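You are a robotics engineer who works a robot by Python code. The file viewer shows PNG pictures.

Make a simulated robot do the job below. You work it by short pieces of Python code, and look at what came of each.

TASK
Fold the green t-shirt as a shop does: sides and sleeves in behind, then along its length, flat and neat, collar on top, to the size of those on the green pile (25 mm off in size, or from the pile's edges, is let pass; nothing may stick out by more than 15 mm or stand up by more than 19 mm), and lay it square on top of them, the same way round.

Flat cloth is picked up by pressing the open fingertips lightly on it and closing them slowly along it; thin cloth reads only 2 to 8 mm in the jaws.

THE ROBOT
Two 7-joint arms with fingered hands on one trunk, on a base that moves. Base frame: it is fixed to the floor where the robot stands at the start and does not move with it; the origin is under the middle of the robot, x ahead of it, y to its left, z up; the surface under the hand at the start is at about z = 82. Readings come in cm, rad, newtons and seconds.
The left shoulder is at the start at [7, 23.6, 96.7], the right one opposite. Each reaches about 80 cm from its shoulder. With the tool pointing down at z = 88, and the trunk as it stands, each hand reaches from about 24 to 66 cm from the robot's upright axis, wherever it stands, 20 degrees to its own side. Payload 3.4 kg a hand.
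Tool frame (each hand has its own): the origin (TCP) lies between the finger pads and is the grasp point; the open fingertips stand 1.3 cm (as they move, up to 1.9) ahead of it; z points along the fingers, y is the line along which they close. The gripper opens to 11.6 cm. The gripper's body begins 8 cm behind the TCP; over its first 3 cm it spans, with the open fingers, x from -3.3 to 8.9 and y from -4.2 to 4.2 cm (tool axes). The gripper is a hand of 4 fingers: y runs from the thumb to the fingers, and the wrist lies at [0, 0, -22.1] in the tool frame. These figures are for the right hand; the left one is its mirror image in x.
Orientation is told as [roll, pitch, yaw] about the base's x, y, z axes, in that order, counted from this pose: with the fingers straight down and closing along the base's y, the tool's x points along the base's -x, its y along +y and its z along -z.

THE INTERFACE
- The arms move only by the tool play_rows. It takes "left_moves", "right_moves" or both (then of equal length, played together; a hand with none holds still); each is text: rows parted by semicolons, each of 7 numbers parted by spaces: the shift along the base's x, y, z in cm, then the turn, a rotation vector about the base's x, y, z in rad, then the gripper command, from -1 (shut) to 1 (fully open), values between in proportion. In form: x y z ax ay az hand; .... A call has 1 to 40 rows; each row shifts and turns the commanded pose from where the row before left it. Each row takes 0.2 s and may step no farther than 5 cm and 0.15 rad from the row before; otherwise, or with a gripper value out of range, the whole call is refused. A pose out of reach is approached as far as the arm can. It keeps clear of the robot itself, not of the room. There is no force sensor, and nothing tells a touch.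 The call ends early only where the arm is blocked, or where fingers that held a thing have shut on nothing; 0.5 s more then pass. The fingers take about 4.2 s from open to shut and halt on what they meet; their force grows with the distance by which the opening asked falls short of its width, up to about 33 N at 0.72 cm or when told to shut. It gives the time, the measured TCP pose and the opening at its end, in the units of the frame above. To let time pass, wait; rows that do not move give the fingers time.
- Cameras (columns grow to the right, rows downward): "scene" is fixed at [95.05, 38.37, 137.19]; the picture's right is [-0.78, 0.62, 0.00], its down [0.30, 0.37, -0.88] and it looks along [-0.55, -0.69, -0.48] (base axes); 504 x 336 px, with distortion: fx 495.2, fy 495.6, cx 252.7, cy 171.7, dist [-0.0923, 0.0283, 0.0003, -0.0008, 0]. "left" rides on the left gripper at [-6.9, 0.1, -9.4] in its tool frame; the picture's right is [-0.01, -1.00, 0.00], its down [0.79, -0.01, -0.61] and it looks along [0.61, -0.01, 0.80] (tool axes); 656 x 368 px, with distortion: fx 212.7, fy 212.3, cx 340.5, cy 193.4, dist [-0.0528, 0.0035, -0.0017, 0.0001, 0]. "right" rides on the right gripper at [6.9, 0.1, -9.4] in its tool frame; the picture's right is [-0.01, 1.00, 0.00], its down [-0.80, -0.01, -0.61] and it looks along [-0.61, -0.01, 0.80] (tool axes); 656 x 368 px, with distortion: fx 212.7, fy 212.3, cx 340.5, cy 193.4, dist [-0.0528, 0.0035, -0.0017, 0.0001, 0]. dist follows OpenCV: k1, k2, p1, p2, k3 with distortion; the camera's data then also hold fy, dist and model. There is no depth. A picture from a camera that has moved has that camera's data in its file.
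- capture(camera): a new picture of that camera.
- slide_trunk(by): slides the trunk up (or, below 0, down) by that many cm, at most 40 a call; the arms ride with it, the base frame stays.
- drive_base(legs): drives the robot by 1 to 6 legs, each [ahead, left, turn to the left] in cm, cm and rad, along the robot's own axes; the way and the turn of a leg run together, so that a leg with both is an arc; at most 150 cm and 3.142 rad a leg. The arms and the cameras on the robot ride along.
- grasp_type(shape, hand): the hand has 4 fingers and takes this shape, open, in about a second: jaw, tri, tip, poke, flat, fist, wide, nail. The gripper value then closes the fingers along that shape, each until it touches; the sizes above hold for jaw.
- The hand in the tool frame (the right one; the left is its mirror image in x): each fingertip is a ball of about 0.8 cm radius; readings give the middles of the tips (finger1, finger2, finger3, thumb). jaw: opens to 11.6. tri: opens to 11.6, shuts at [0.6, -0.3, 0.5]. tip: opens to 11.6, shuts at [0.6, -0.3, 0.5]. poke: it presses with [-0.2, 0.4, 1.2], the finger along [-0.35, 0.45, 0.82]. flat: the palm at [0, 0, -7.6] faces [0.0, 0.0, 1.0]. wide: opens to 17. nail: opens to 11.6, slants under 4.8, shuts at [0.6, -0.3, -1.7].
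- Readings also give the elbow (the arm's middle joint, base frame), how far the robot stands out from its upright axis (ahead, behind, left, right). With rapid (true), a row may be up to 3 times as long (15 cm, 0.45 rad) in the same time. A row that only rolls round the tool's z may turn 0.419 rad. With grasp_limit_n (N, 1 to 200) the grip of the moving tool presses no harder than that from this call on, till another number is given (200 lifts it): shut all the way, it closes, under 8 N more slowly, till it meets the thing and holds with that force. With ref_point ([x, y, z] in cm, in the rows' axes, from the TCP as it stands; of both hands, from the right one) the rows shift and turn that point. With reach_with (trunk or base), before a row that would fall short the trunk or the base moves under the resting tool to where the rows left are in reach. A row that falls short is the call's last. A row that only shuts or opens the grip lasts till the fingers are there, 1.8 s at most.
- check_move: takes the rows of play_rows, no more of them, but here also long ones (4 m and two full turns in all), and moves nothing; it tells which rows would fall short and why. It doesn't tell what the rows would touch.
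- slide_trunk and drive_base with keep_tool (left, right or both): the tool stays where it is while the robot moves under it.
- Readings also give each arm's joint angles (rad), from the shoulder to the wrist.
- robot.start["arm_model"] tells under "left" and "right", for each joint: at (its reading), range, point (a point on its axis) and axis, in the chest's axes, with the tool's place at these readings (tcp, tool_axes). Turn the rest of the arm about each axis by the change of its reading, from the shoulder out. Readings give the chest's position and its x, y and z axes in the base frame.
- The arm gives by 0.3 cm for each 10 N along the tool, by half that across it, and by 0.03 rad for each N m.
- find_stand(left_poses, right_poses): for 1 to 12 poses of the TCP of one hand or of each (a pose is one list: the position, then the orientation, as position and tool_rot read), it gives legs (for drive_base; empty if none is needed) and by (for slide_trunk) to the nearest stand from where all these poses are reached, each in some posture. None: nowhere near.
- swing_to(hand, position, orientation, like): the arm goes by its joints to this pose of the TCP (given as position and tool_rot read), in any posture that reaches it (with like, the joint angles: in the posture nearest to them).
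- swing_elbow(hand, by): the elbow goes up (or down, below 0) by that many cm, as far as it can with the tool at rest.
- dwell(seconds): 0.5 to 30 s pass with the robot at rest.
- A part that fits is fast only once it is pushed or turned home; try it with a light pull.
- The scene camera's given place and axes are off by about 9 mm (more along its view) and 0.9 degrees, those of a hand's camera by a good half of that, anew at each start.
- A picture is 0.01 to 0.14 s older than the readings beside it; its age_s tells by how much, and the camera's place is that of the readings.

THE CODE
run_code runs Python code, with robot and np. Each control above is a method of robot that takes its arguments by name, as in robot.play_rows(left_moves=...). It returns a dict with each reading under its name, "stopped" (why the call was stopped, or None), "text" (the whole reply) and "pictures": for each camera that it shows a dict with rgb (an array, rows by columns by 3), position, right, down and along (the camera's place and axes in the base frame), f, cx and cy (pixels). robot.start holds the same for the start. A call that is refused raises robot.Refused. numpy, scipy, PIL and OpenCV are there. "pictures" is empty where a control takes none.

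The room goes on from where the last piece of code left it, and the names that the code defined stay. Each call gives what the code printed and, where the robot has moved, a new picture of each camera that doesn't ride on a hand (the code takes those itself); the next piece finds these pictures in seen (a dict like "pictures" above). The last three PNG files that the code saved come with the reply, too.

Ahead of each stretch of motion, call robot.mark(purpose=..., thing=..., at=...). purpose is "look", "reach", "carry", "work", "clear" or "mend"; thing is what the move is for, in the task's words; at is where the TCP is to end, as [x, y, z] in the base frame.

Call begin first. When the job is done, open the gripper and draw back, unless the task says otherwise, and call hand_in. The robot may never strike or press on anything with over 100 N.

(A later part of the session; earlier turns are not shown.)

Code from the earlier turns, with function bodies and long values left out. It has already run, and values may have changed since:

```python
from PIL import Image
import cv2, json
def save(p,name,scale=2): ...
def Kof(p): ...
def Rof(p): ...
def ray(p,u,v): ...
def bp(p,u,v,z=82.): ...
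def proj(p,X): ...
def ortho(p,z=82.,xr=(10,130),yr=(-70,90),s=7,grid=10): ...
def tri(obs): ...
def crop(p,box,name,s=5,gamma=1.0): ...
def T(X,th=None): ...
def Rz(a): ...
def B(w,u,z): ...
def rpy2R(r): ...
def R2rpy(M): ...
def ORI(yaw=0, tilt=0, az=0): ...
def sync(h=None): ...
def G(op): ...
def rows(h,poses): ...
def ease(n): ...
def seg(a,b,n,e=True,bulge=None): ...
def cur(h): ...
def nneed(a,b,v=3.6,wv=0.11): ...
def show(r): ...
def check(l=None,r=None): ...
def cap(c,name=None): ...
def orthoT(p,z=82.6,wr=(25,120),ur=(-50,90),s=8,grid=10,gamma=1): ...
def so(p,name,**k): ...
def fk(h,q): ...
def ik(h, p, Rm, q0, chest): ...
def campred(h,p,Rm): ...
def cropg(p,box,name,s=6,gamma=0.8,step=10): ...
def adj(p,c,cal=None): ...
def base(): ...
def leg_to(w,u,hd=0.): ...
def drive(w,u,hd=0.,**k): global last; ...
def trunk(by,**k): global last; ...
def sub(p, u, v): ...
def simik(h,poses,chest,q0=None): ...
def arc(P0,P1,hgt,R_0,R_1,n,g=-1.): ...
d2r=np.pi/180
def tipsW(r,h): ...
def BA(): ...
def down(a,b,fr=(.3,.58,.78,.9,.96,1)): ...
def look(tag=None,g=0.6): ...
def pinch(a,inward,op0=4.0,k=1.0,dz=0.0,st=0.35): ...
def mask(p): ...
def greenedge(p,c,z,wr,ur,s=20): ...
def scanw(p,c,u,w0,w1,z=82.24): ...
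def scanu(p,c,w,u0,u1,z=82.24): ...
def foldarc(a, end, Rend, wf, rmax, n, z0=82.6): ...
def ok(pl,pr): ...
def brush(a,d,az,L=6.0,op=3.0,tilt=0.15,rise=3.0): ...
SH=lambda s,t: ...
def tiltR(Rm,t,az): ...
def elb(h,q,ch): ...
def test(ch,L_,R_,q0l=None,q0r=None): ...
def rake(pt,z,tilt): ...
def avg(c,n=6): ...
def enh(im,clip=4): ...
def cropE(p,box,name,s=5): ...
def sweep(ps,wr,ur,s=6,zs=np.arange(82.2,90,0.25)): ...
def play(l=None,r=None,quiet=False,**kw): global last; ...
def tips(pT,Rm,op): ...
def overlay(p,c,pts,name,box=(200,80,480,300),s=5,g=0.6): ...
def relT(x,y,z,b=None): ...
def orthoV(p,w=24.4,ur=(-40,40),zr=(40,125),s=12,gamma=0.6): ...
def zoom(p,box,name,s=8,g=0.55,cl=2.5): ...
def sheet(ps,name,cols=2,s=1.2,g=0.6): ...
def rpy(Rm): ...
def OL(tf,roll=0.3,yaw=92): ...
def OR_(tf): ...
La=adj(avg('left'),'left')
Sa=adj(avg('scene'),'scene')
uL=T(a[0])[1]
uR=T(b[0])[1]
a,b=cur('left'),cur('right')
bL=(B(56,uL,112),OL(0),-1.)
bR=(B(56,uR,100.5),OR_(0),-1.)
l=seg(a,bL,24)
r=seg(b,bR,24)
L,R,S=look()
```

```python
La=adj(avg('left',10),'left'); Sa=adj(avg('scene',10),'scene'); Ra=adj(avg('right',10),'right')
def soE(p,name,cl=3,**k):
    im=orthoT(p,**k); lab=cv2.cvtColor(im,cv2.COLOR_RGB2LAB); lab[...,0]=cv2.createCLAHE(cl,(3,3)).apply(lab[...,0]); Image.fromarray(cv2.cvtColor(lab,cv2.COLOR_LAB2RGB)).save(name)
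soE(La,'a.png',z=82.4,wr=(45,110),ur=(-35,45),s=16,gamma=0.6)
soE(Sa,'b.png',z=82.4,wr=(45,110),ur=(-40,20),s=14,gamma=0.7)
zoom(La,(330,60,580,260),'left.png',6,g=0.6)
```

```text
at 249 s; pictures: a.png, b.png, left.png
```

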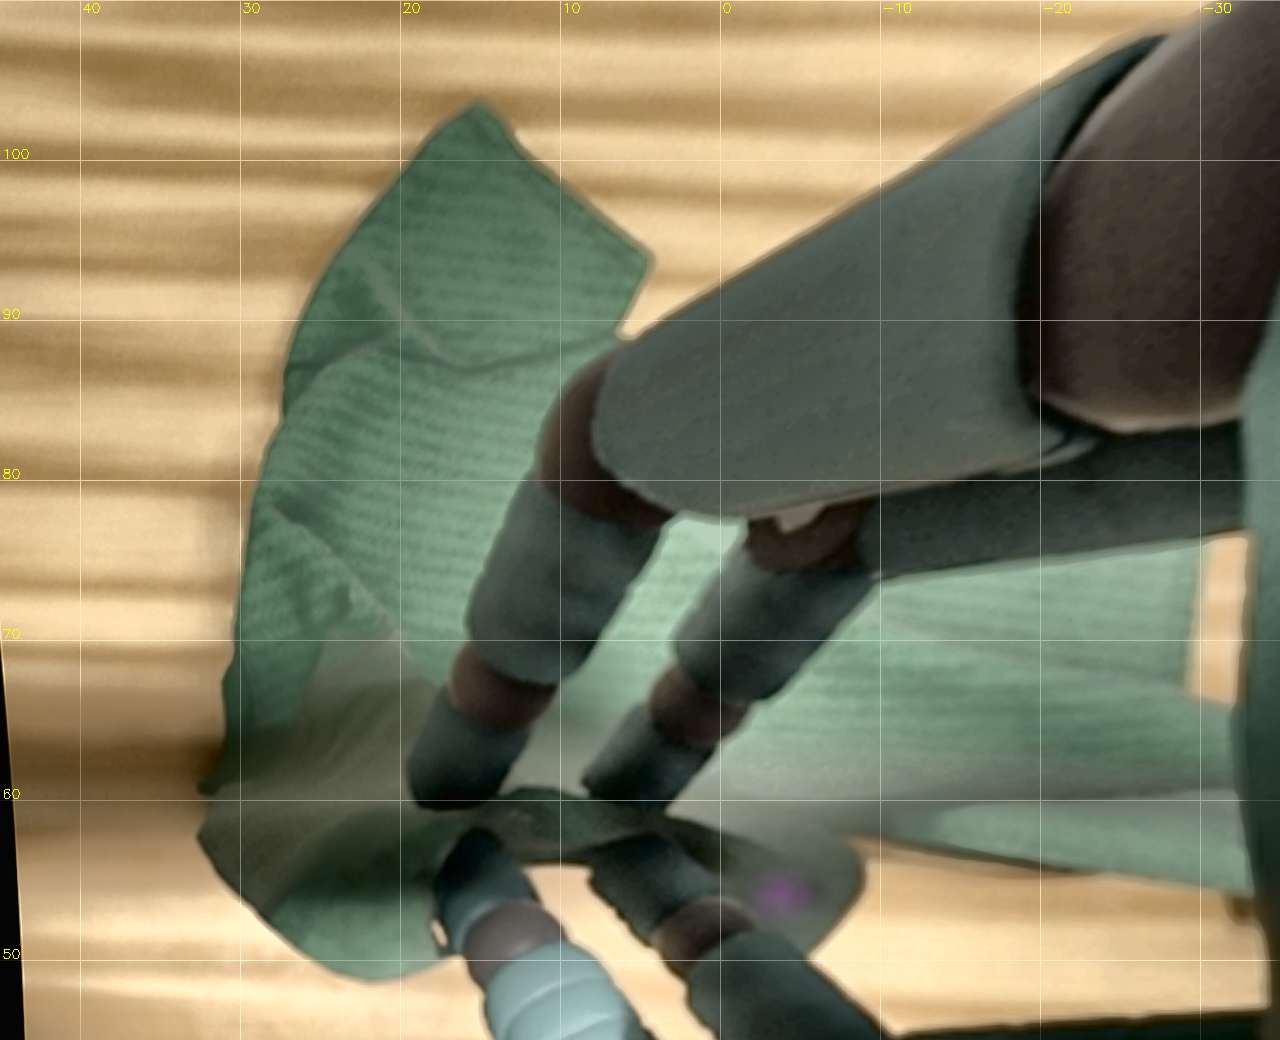

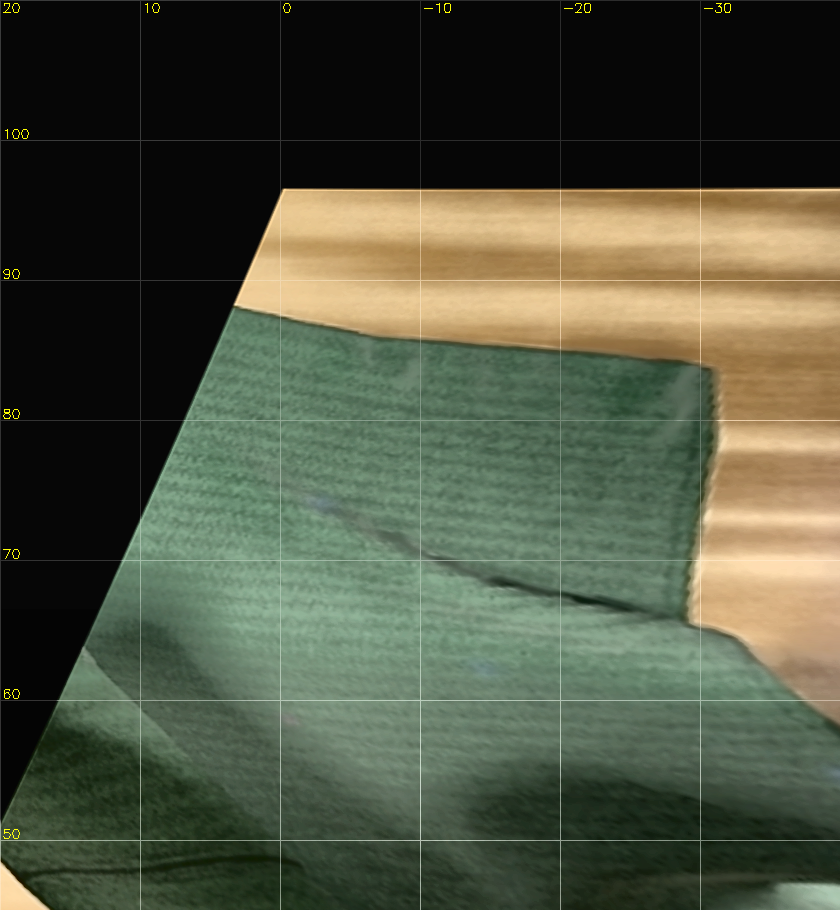

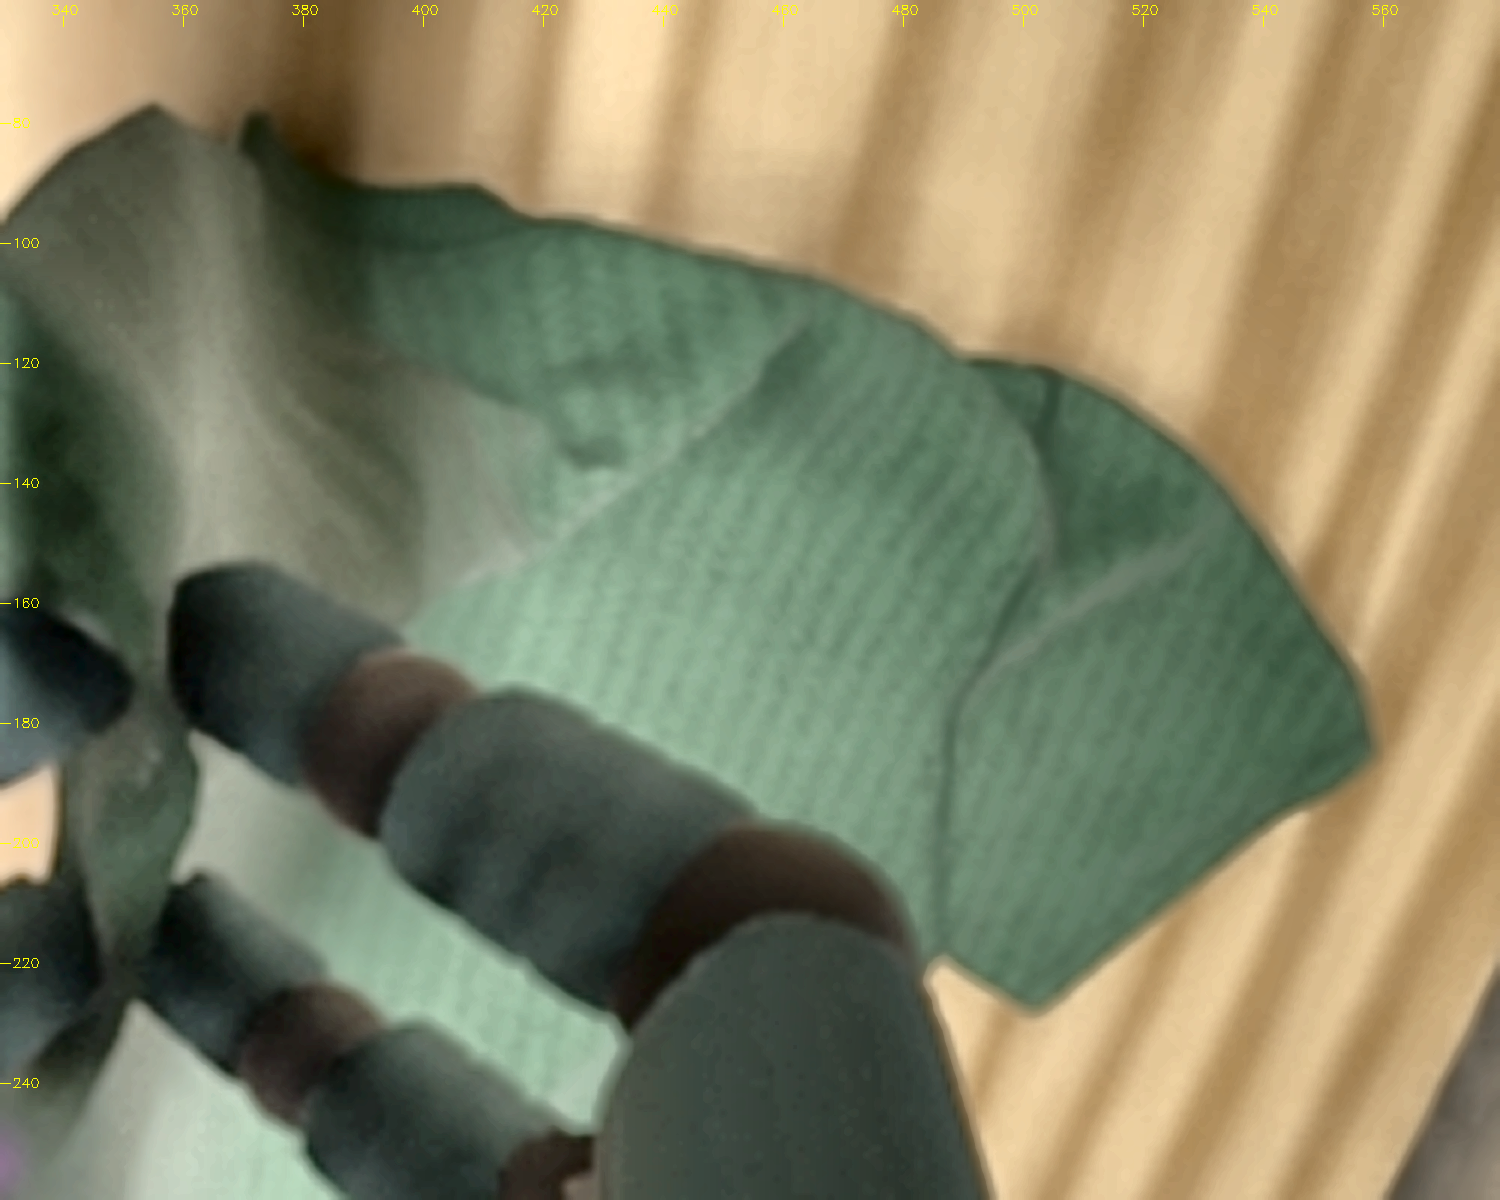

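```python
robot.mark(purpose='mend',thing='lift the green t-shirt to free its collar tip',at=list(B(92,28,151)))
a,b=cur('left'),cur('right')
bL=(B(92,28,150.5),OL(35,0.15,75),-1.); bR=(B(103,-19.5,150.5),tiltR(ORI(100*d2r),56*d2r,0),-1.)
l=seg(a,bL,22); r=seg(b,bR,22)
print([np.linalg.norm(x[0]-y[0]).round(1) for x,y in zip(l,r)])
ok(l,r); play(l,r)
L,R,S=look(); crop(S,(0,0,504,336),'scene.png',3,0.7)
```

```text
[np.float64(48.6), np.float64(48.5), np.float64(48.4), np.float64(48.3), np.float64(48.3), np.float64(48.2), np.float64(48.1), np.float64(48.1), np.float64(48.1), np.float64(48.0), np.float64(48.0), np.float64(48.1), np.float64(48.1), np.float64(48.1), np.float64(48.2), np.float64(48.3), np.float64(48.4), np.float64(48.4), np.float64(48.5), np.float64(48.6), np.float64(48.7), np.float64(48.8)]
t 254.9 stopped None base [25.61, -9.62, -0.251] chest z 142.17
  left T [ 92.09  28.05 150.37] cmd [ 92.   28.  150.5] rot [-0.571, -0.267, 1.19] open 1.34 q [2.208, 0.658, -1.756, 1.121, -1.614, 1.496, 0.211] elb [ 53.  35. 156.]
  right T [102.99 -19.36 150.43] cmd [103.  -19.5 150.5] rot [-0.972, 0.143, 1.415] open 1.58 q [1.97, 0.361, -1.573, 0.932, -1.916, 1.091, 0.487] elb [ 59. -34. 152.]
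at 256 s; pictures: scene, left.png, right.png, scene.png
```

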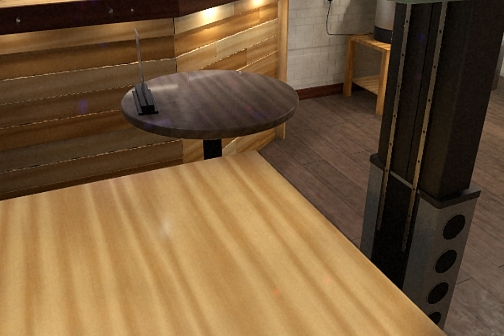

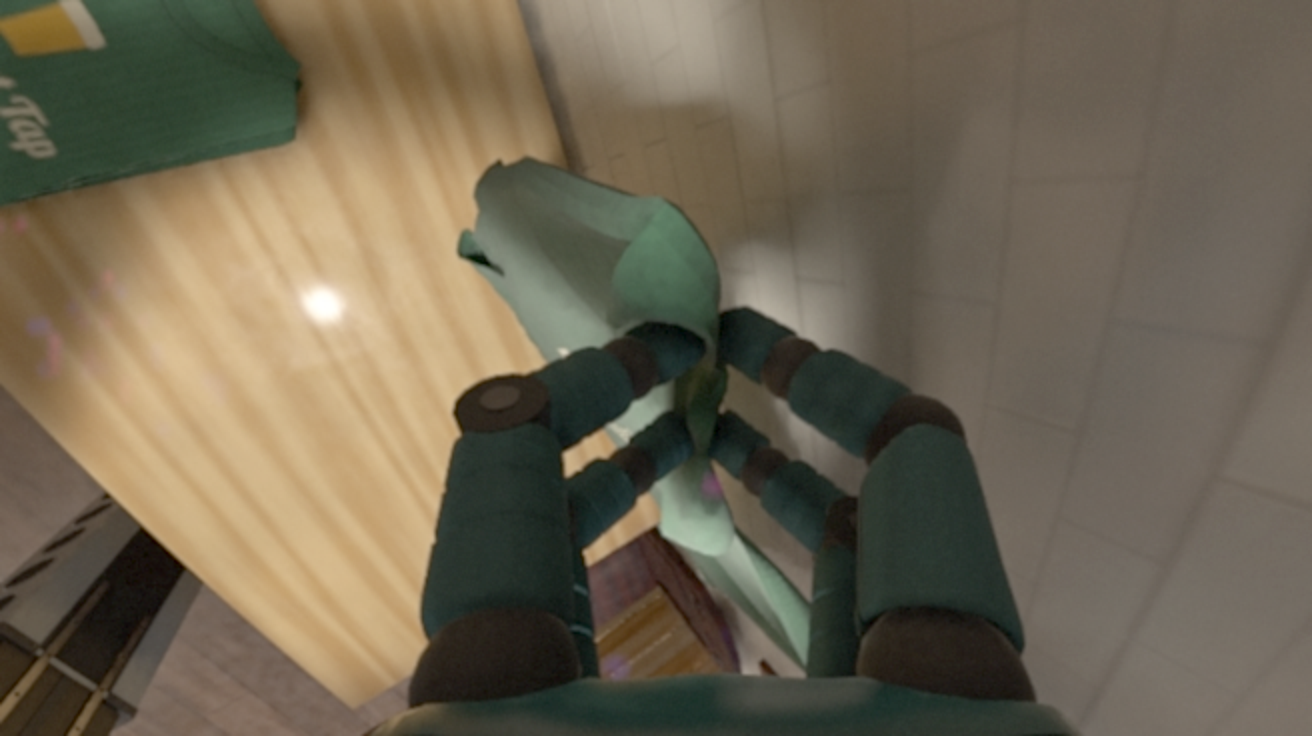

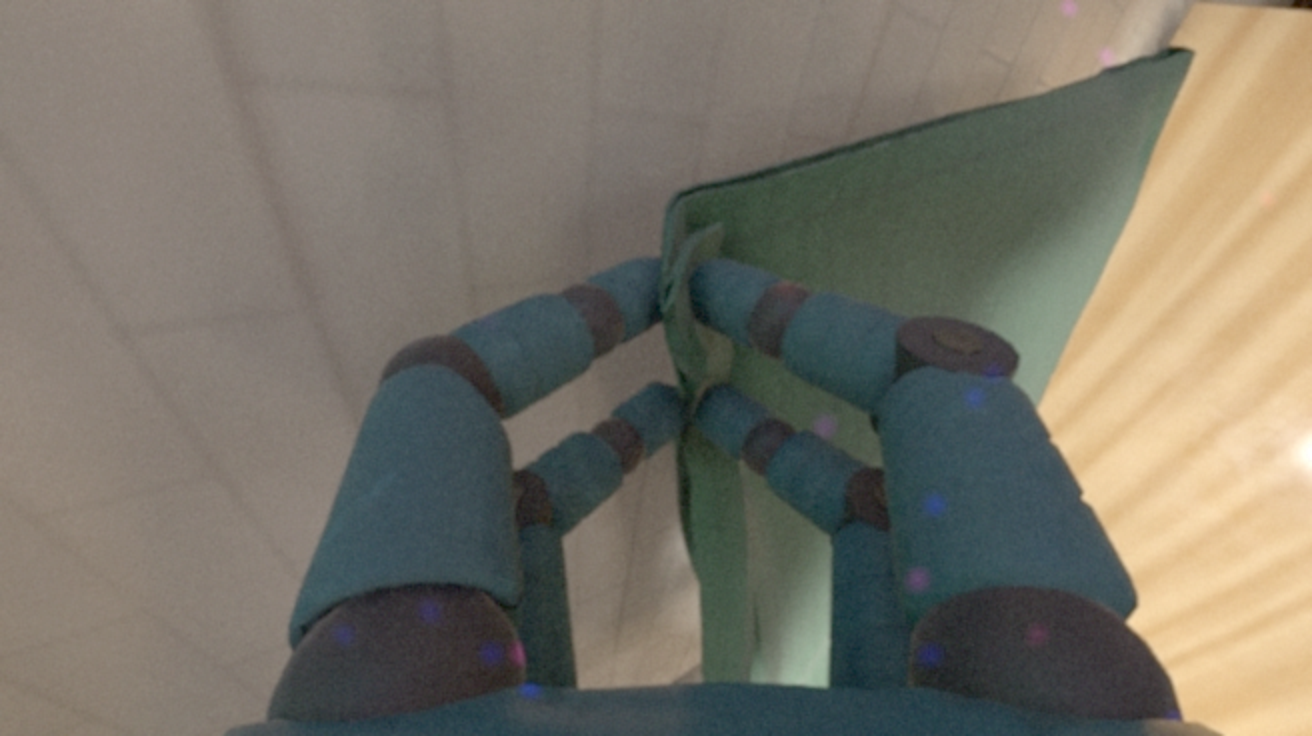

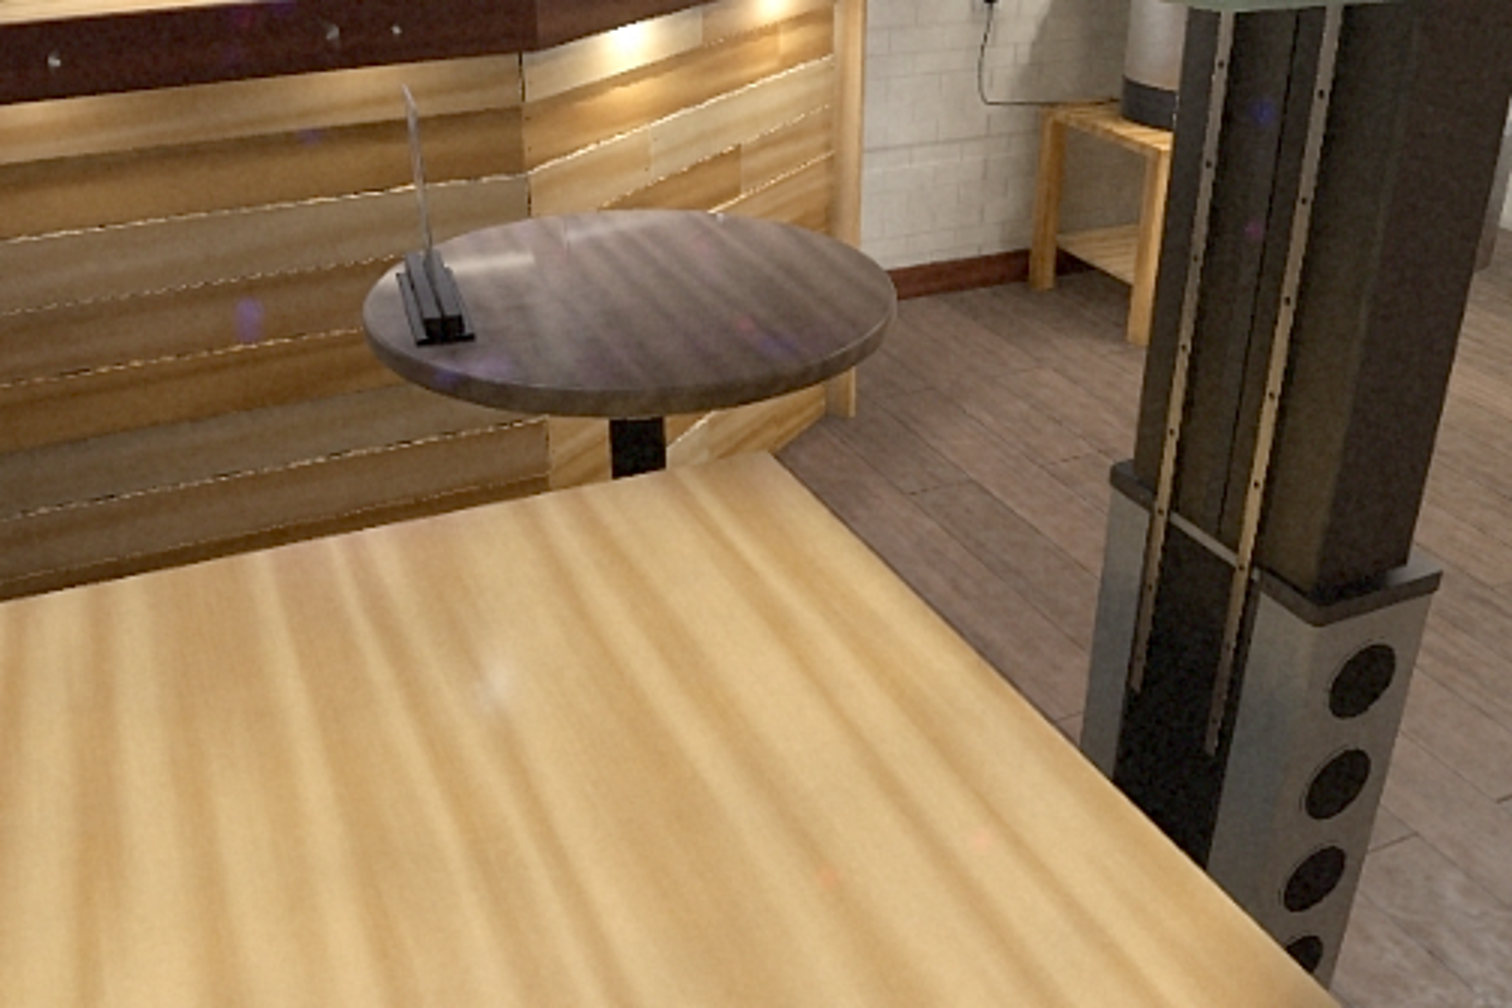

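```python
La=adj(avg('left',10),'left'); Ra=adj(avg('right',10),'right')
zoom(La,(200,60,380,240),'left.png',6,g=0.5)
for n,px,z in [('near tip',(500,160),123),('shoulder',(527,157),136),('far tip',(460,250),107.5),('far tip b',(468,231),107.5),('edge',(502,275),103),('low',(545,355),90)]: print(n,T(bp(La,px[0]/2-.5,px[1]/2-.5,z)).round(1))
print('far hem',T(bp(Ra,1190/2,52/2,107)).round(1))
```

```text
near tip [ 94.7  37.6 123. ]
shoulder [ 93.4  36.2 136. ]
far tip [ 90.5  31.7 107.5]
far tip b [ 92.   33.2 107.5]
edge [ 94.1  27.3 103. ]
low [97.  11.6 90. ]
far hem [106.2 -33.9 107. ]
at 256 s; pictures: left.png
```

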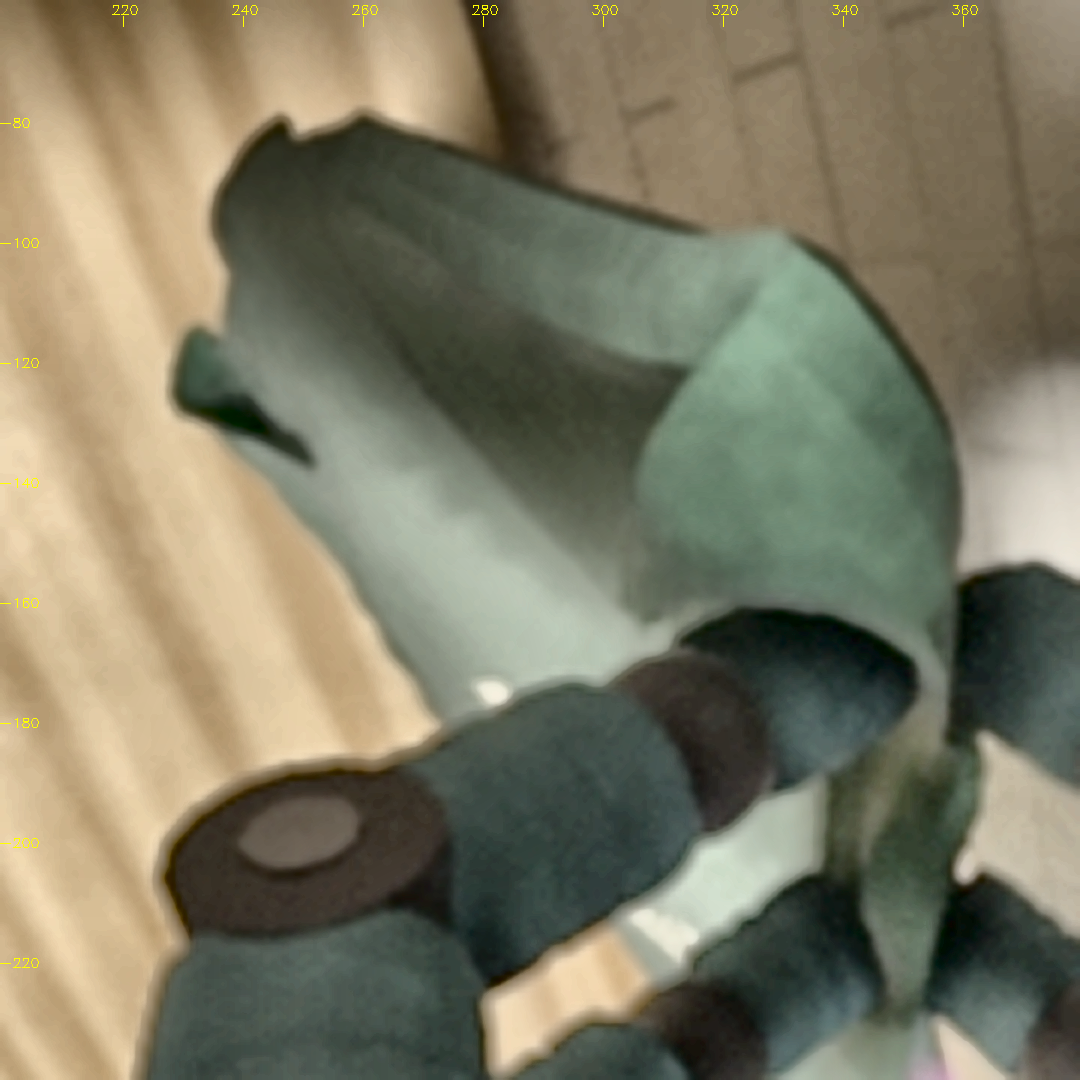

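```python
robot.mark(purpose='carry',thing='lay the green t-shirt face-down',at=list(B(56.5,18,118)))
a,b=cur('left'),cur('right')
bL=(B(56.5,18,117.5),OL(-10,0.15,78),-1.); bR=(B(67.5,-29.5,117.5),ORI(100*d2r),-1.)
l=seg(a,bL,22); r=seg(b,bR,22)
ok(l,r); play(l,r)
La=adj(avg('left',8),'left'); Sa=adj(avg('scene',8),'scene'); Ra=adj(avg('right',8),'right')
soE(La,'a.png',z=82.4,wr=(45,110),ur=(-35,45),s=14,gamma=0.6)
crop(La,(0,0,656,368),'left.png',2,0.6); crop(Sa,(0,0,504,336),'scene.png',3,0.7)
```

```text
t 261.7 stopped None base [25.61, -9.62, -0.253] chest z 142.24
  left T [ 56.54  17.95 117.41] cmd [ 56.5  18.  117.5] rot [0.202, -0.112, 1.082] open 1.29 q [1.902, 1.016, -2.032, 2.396, -1.452, 1.515, 1.093] elb [ 50.  43. 146.]
  right T [ 67.47 -29.42 117.46] cmd [ 67.5 -29.5 117.5] rot [-0.002, 0.002, 1.492] open 1.56 q [1.702, 1.232, -1.799, 2.143, -1.595, 1.457, 0.737] elb [ 46. -51. 143.]
at 262 s; pictures: scene, a.png, left.png, scene.png
```

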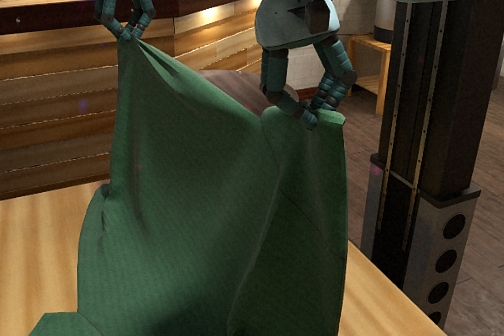

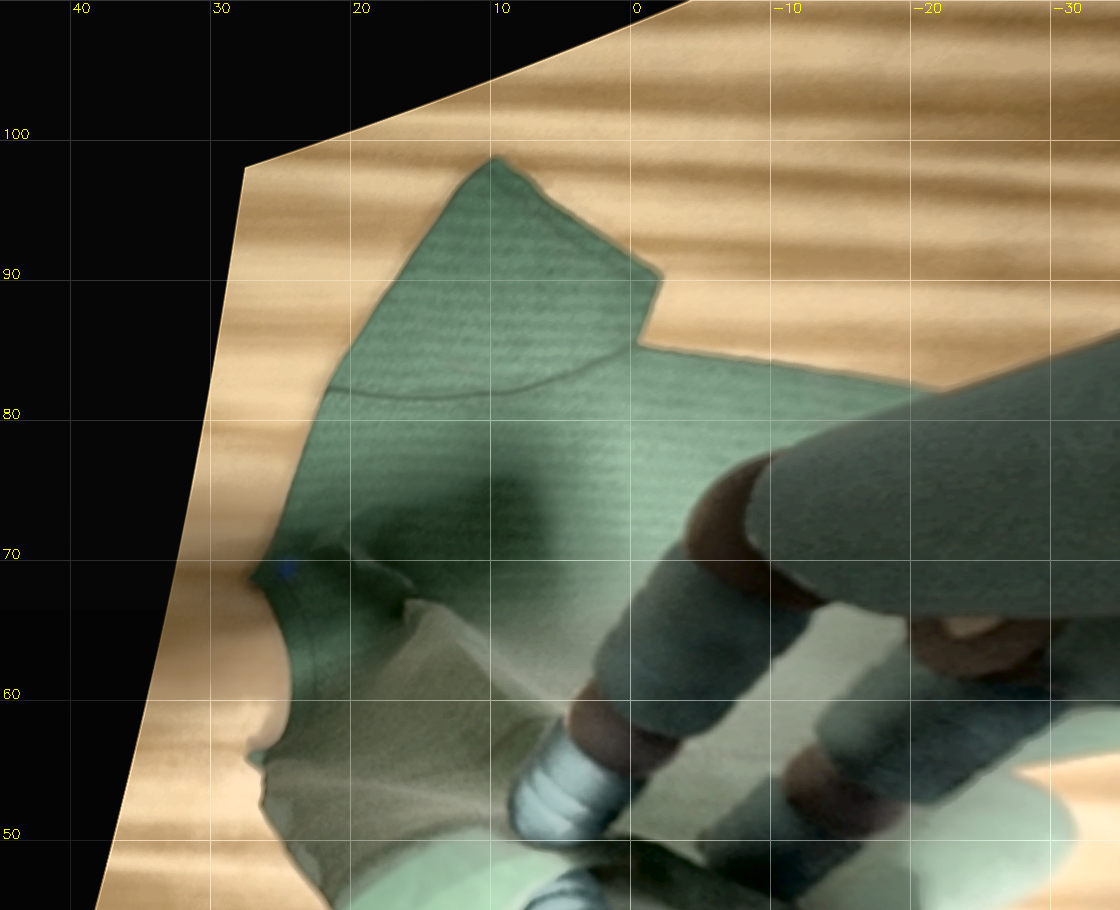

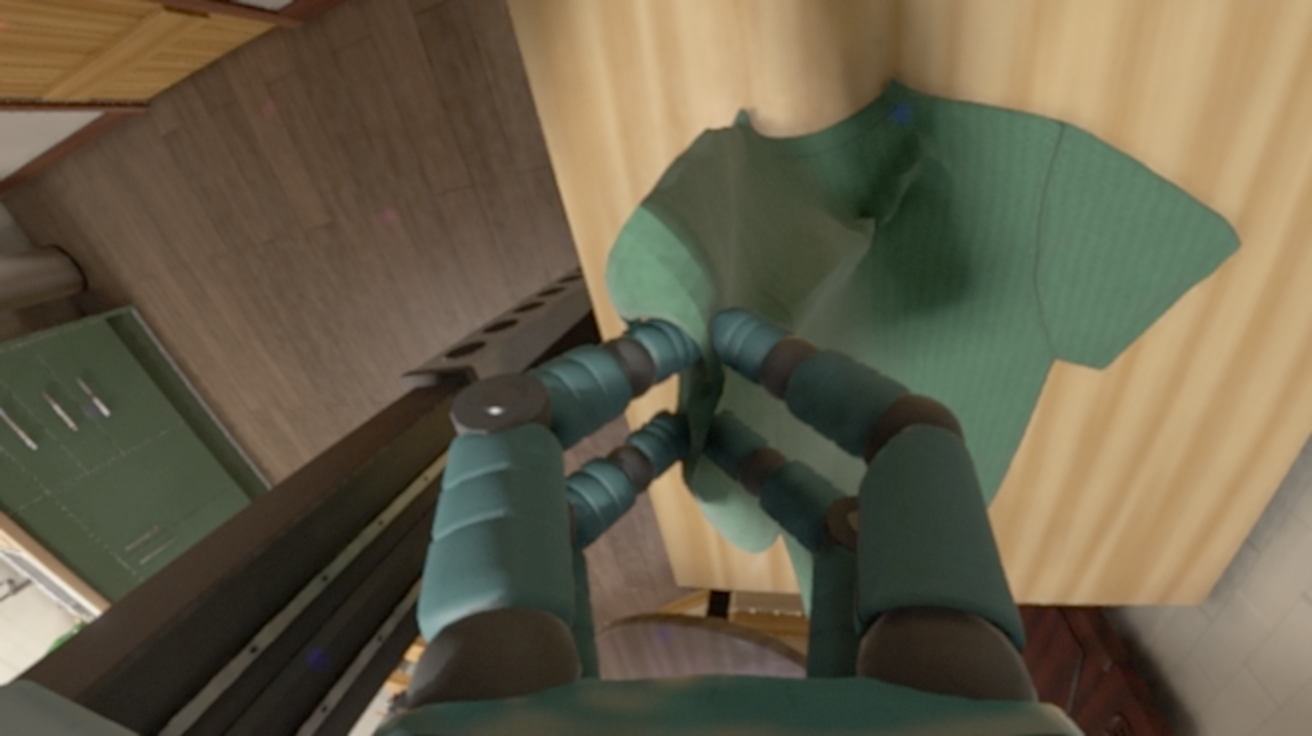

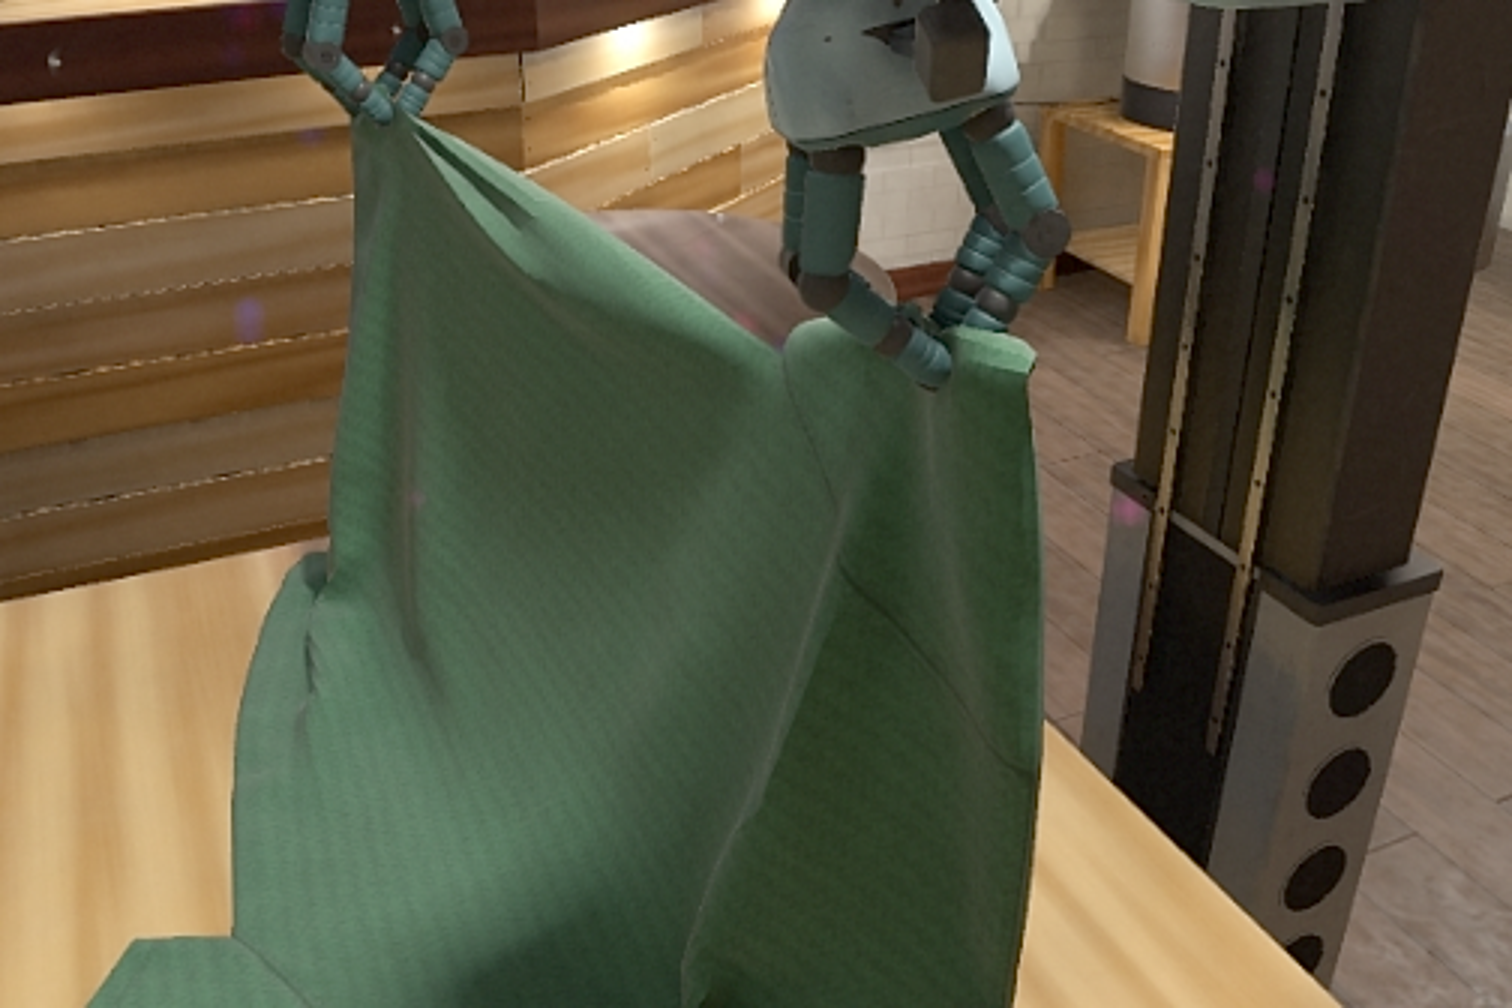

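```python
soE(Ra,'a.png',z=82.4,wr=(50,105),ur=(-50,10),s=16,gamma=0.6)
crop(Ra,(0,0,656,368),'right.png',2,0.6)
zoom(La,(340,30,500,160),'left.png',8,g=0.45)
```

```text
at 262 s; pictures: a.png, right.png, left.png
```

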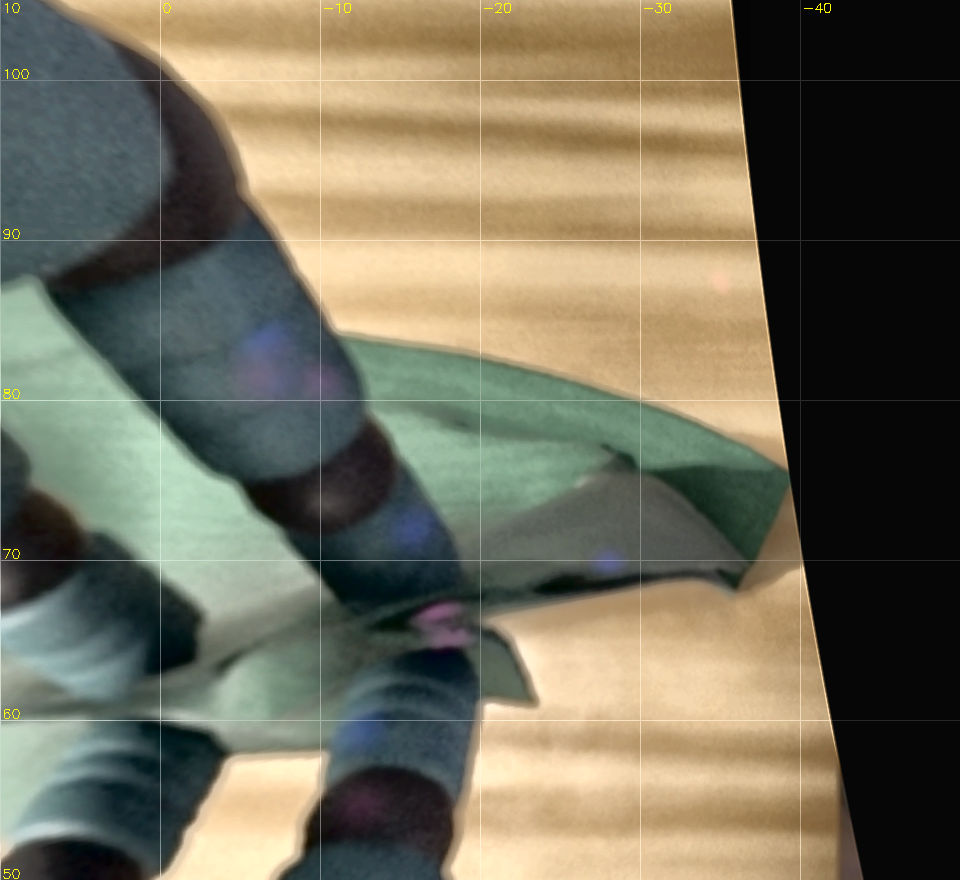

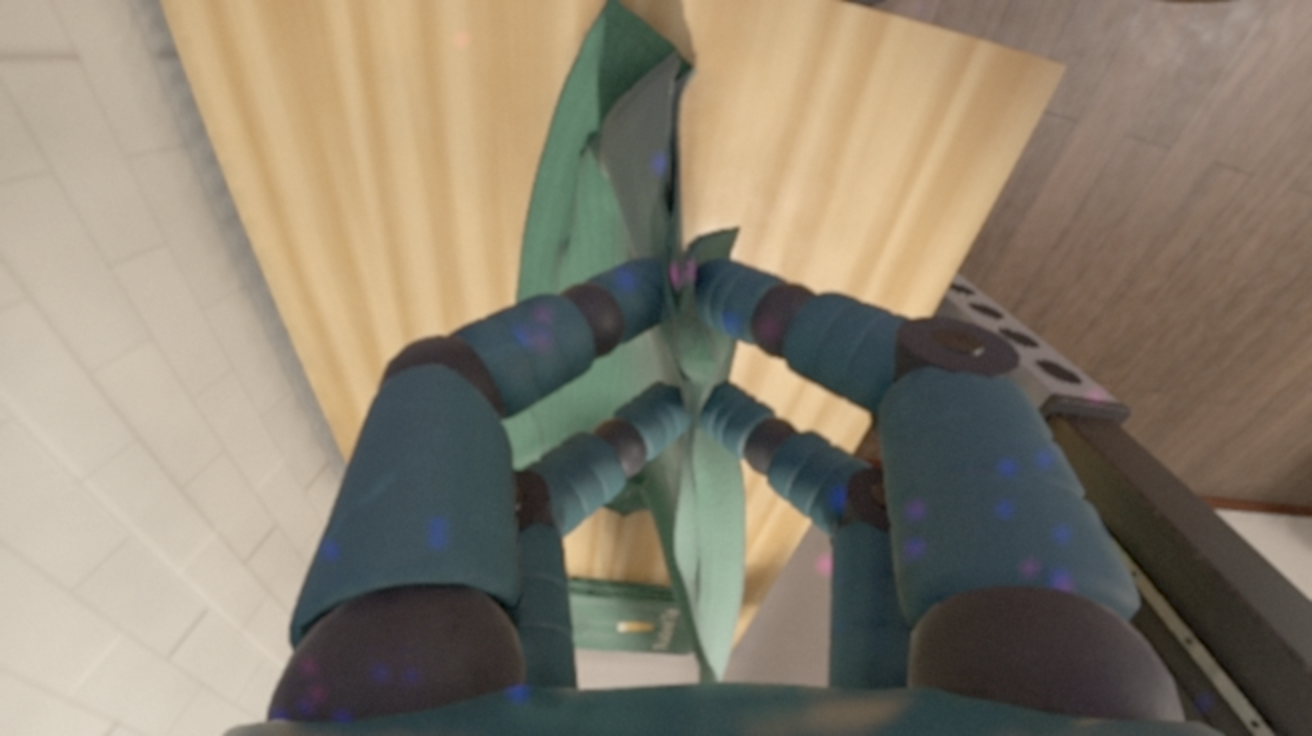

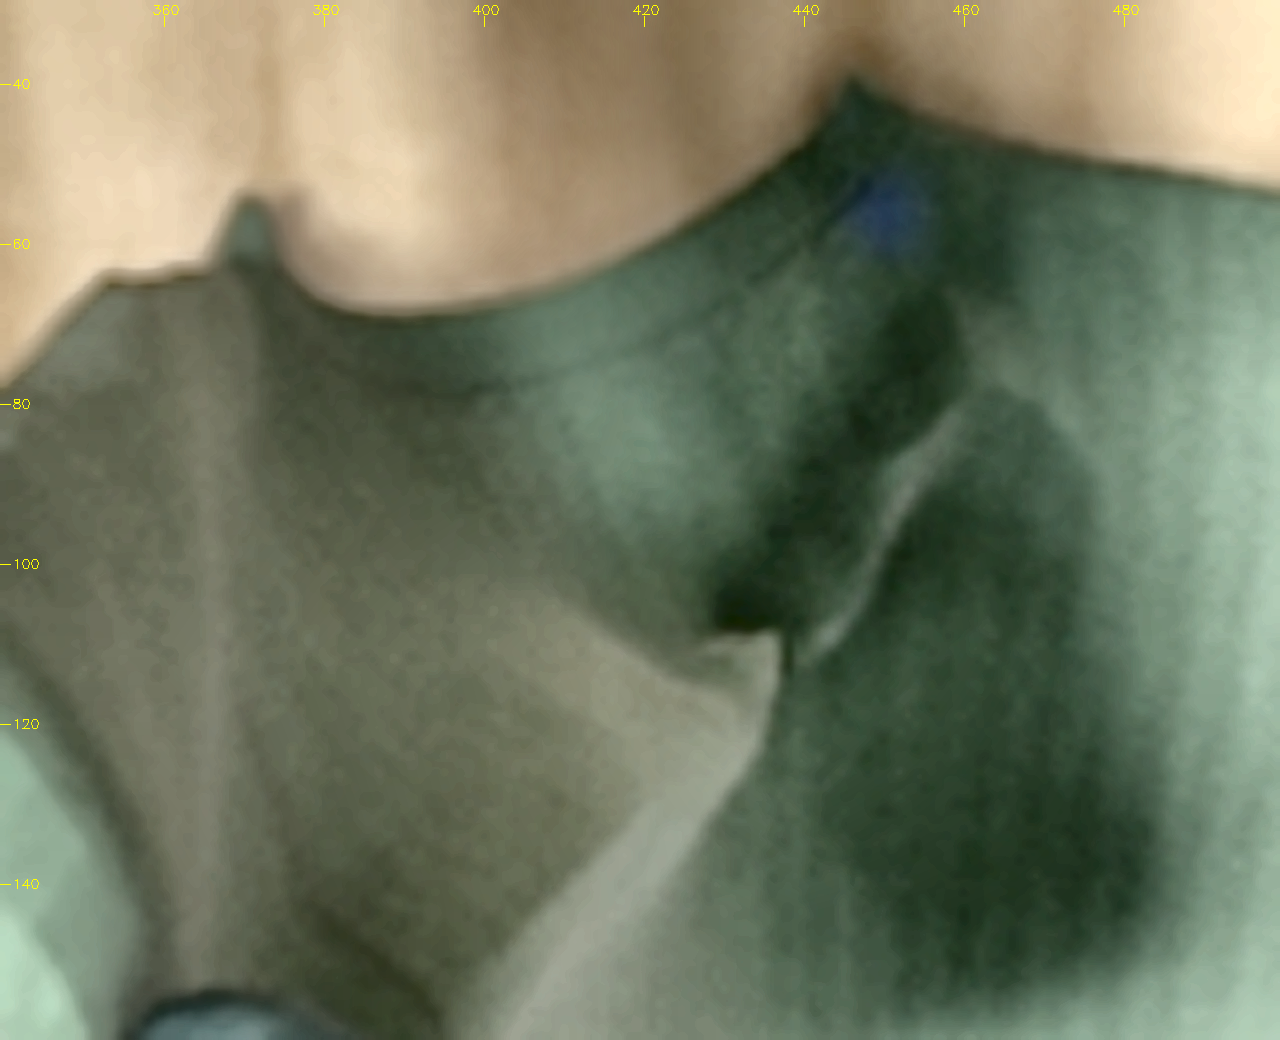

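```python
robot.mark(purpose='carry',thing='lay the green t-shirt face-down',at=list(B(54,19,106)))
a,b=cur('left'),cur('right')
aL=(B(65.5,21.5,119.5),OL(0,0.15,80),-1.); aR=(B(81.5,-24.3,126.5),tiltR(ORI(104*d2r),0.15,0.25),-1.)
l=seg(a,aL,10,bulge=B(0,0,0)); r=seg(b,aR,10,bulge=B(-1,0,1.5))
print([np.linalg.norm(x[0]-y[0]).round(1) for x,y in zip(l,r)])
ok(l,r); play(l,r)
La=adj(avg('left',8),'left'); Sa=adj(avg('scene',8),'scene'); Ra=adj(avg('right',8),'right')
crop(Ra,(0,0,656,368),'right.png',2,0.6); crop(La,(0,0,656,368),'left.png',2,0.6); crop(Sa,(0,0,504,336),'scene.png',3,0.7)
```

```text
[np.float64(48.7), np.float64(48.6), np.float64(48.5), np.float64(48.5), np.float64(48.6), np.float64(48.6), np.float64(48.7), np.float64(48.8), np.float64(48.9), np.float64(49.0)]
t 265.0 stopped None base [25.61, -9.62, -0.251] chest z 142.22
  left T [ 65.57  21.53 119.38] cmd [ 65.5  21.5 119.5] rot [0.028, -0.147, 1.145] open 1.29 q [1.963, 1.07, -2.021, 2.22, -1.552, 1.511, 0.932] elb [ 49.  43. 147.]
  right T [ 81.51 -24.13 126.38] cmd [ 81.5 -24.3 126.5] rot [-0.145, -0.002, 1.559] open 1.56 q [1.801, 0.826, -1.686, 1.625, -1.489, 1.491, 0.559] elb [ 55. -45. 147.]
at 267 s; pictures: scene, right.png, left.png, scene.png
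```

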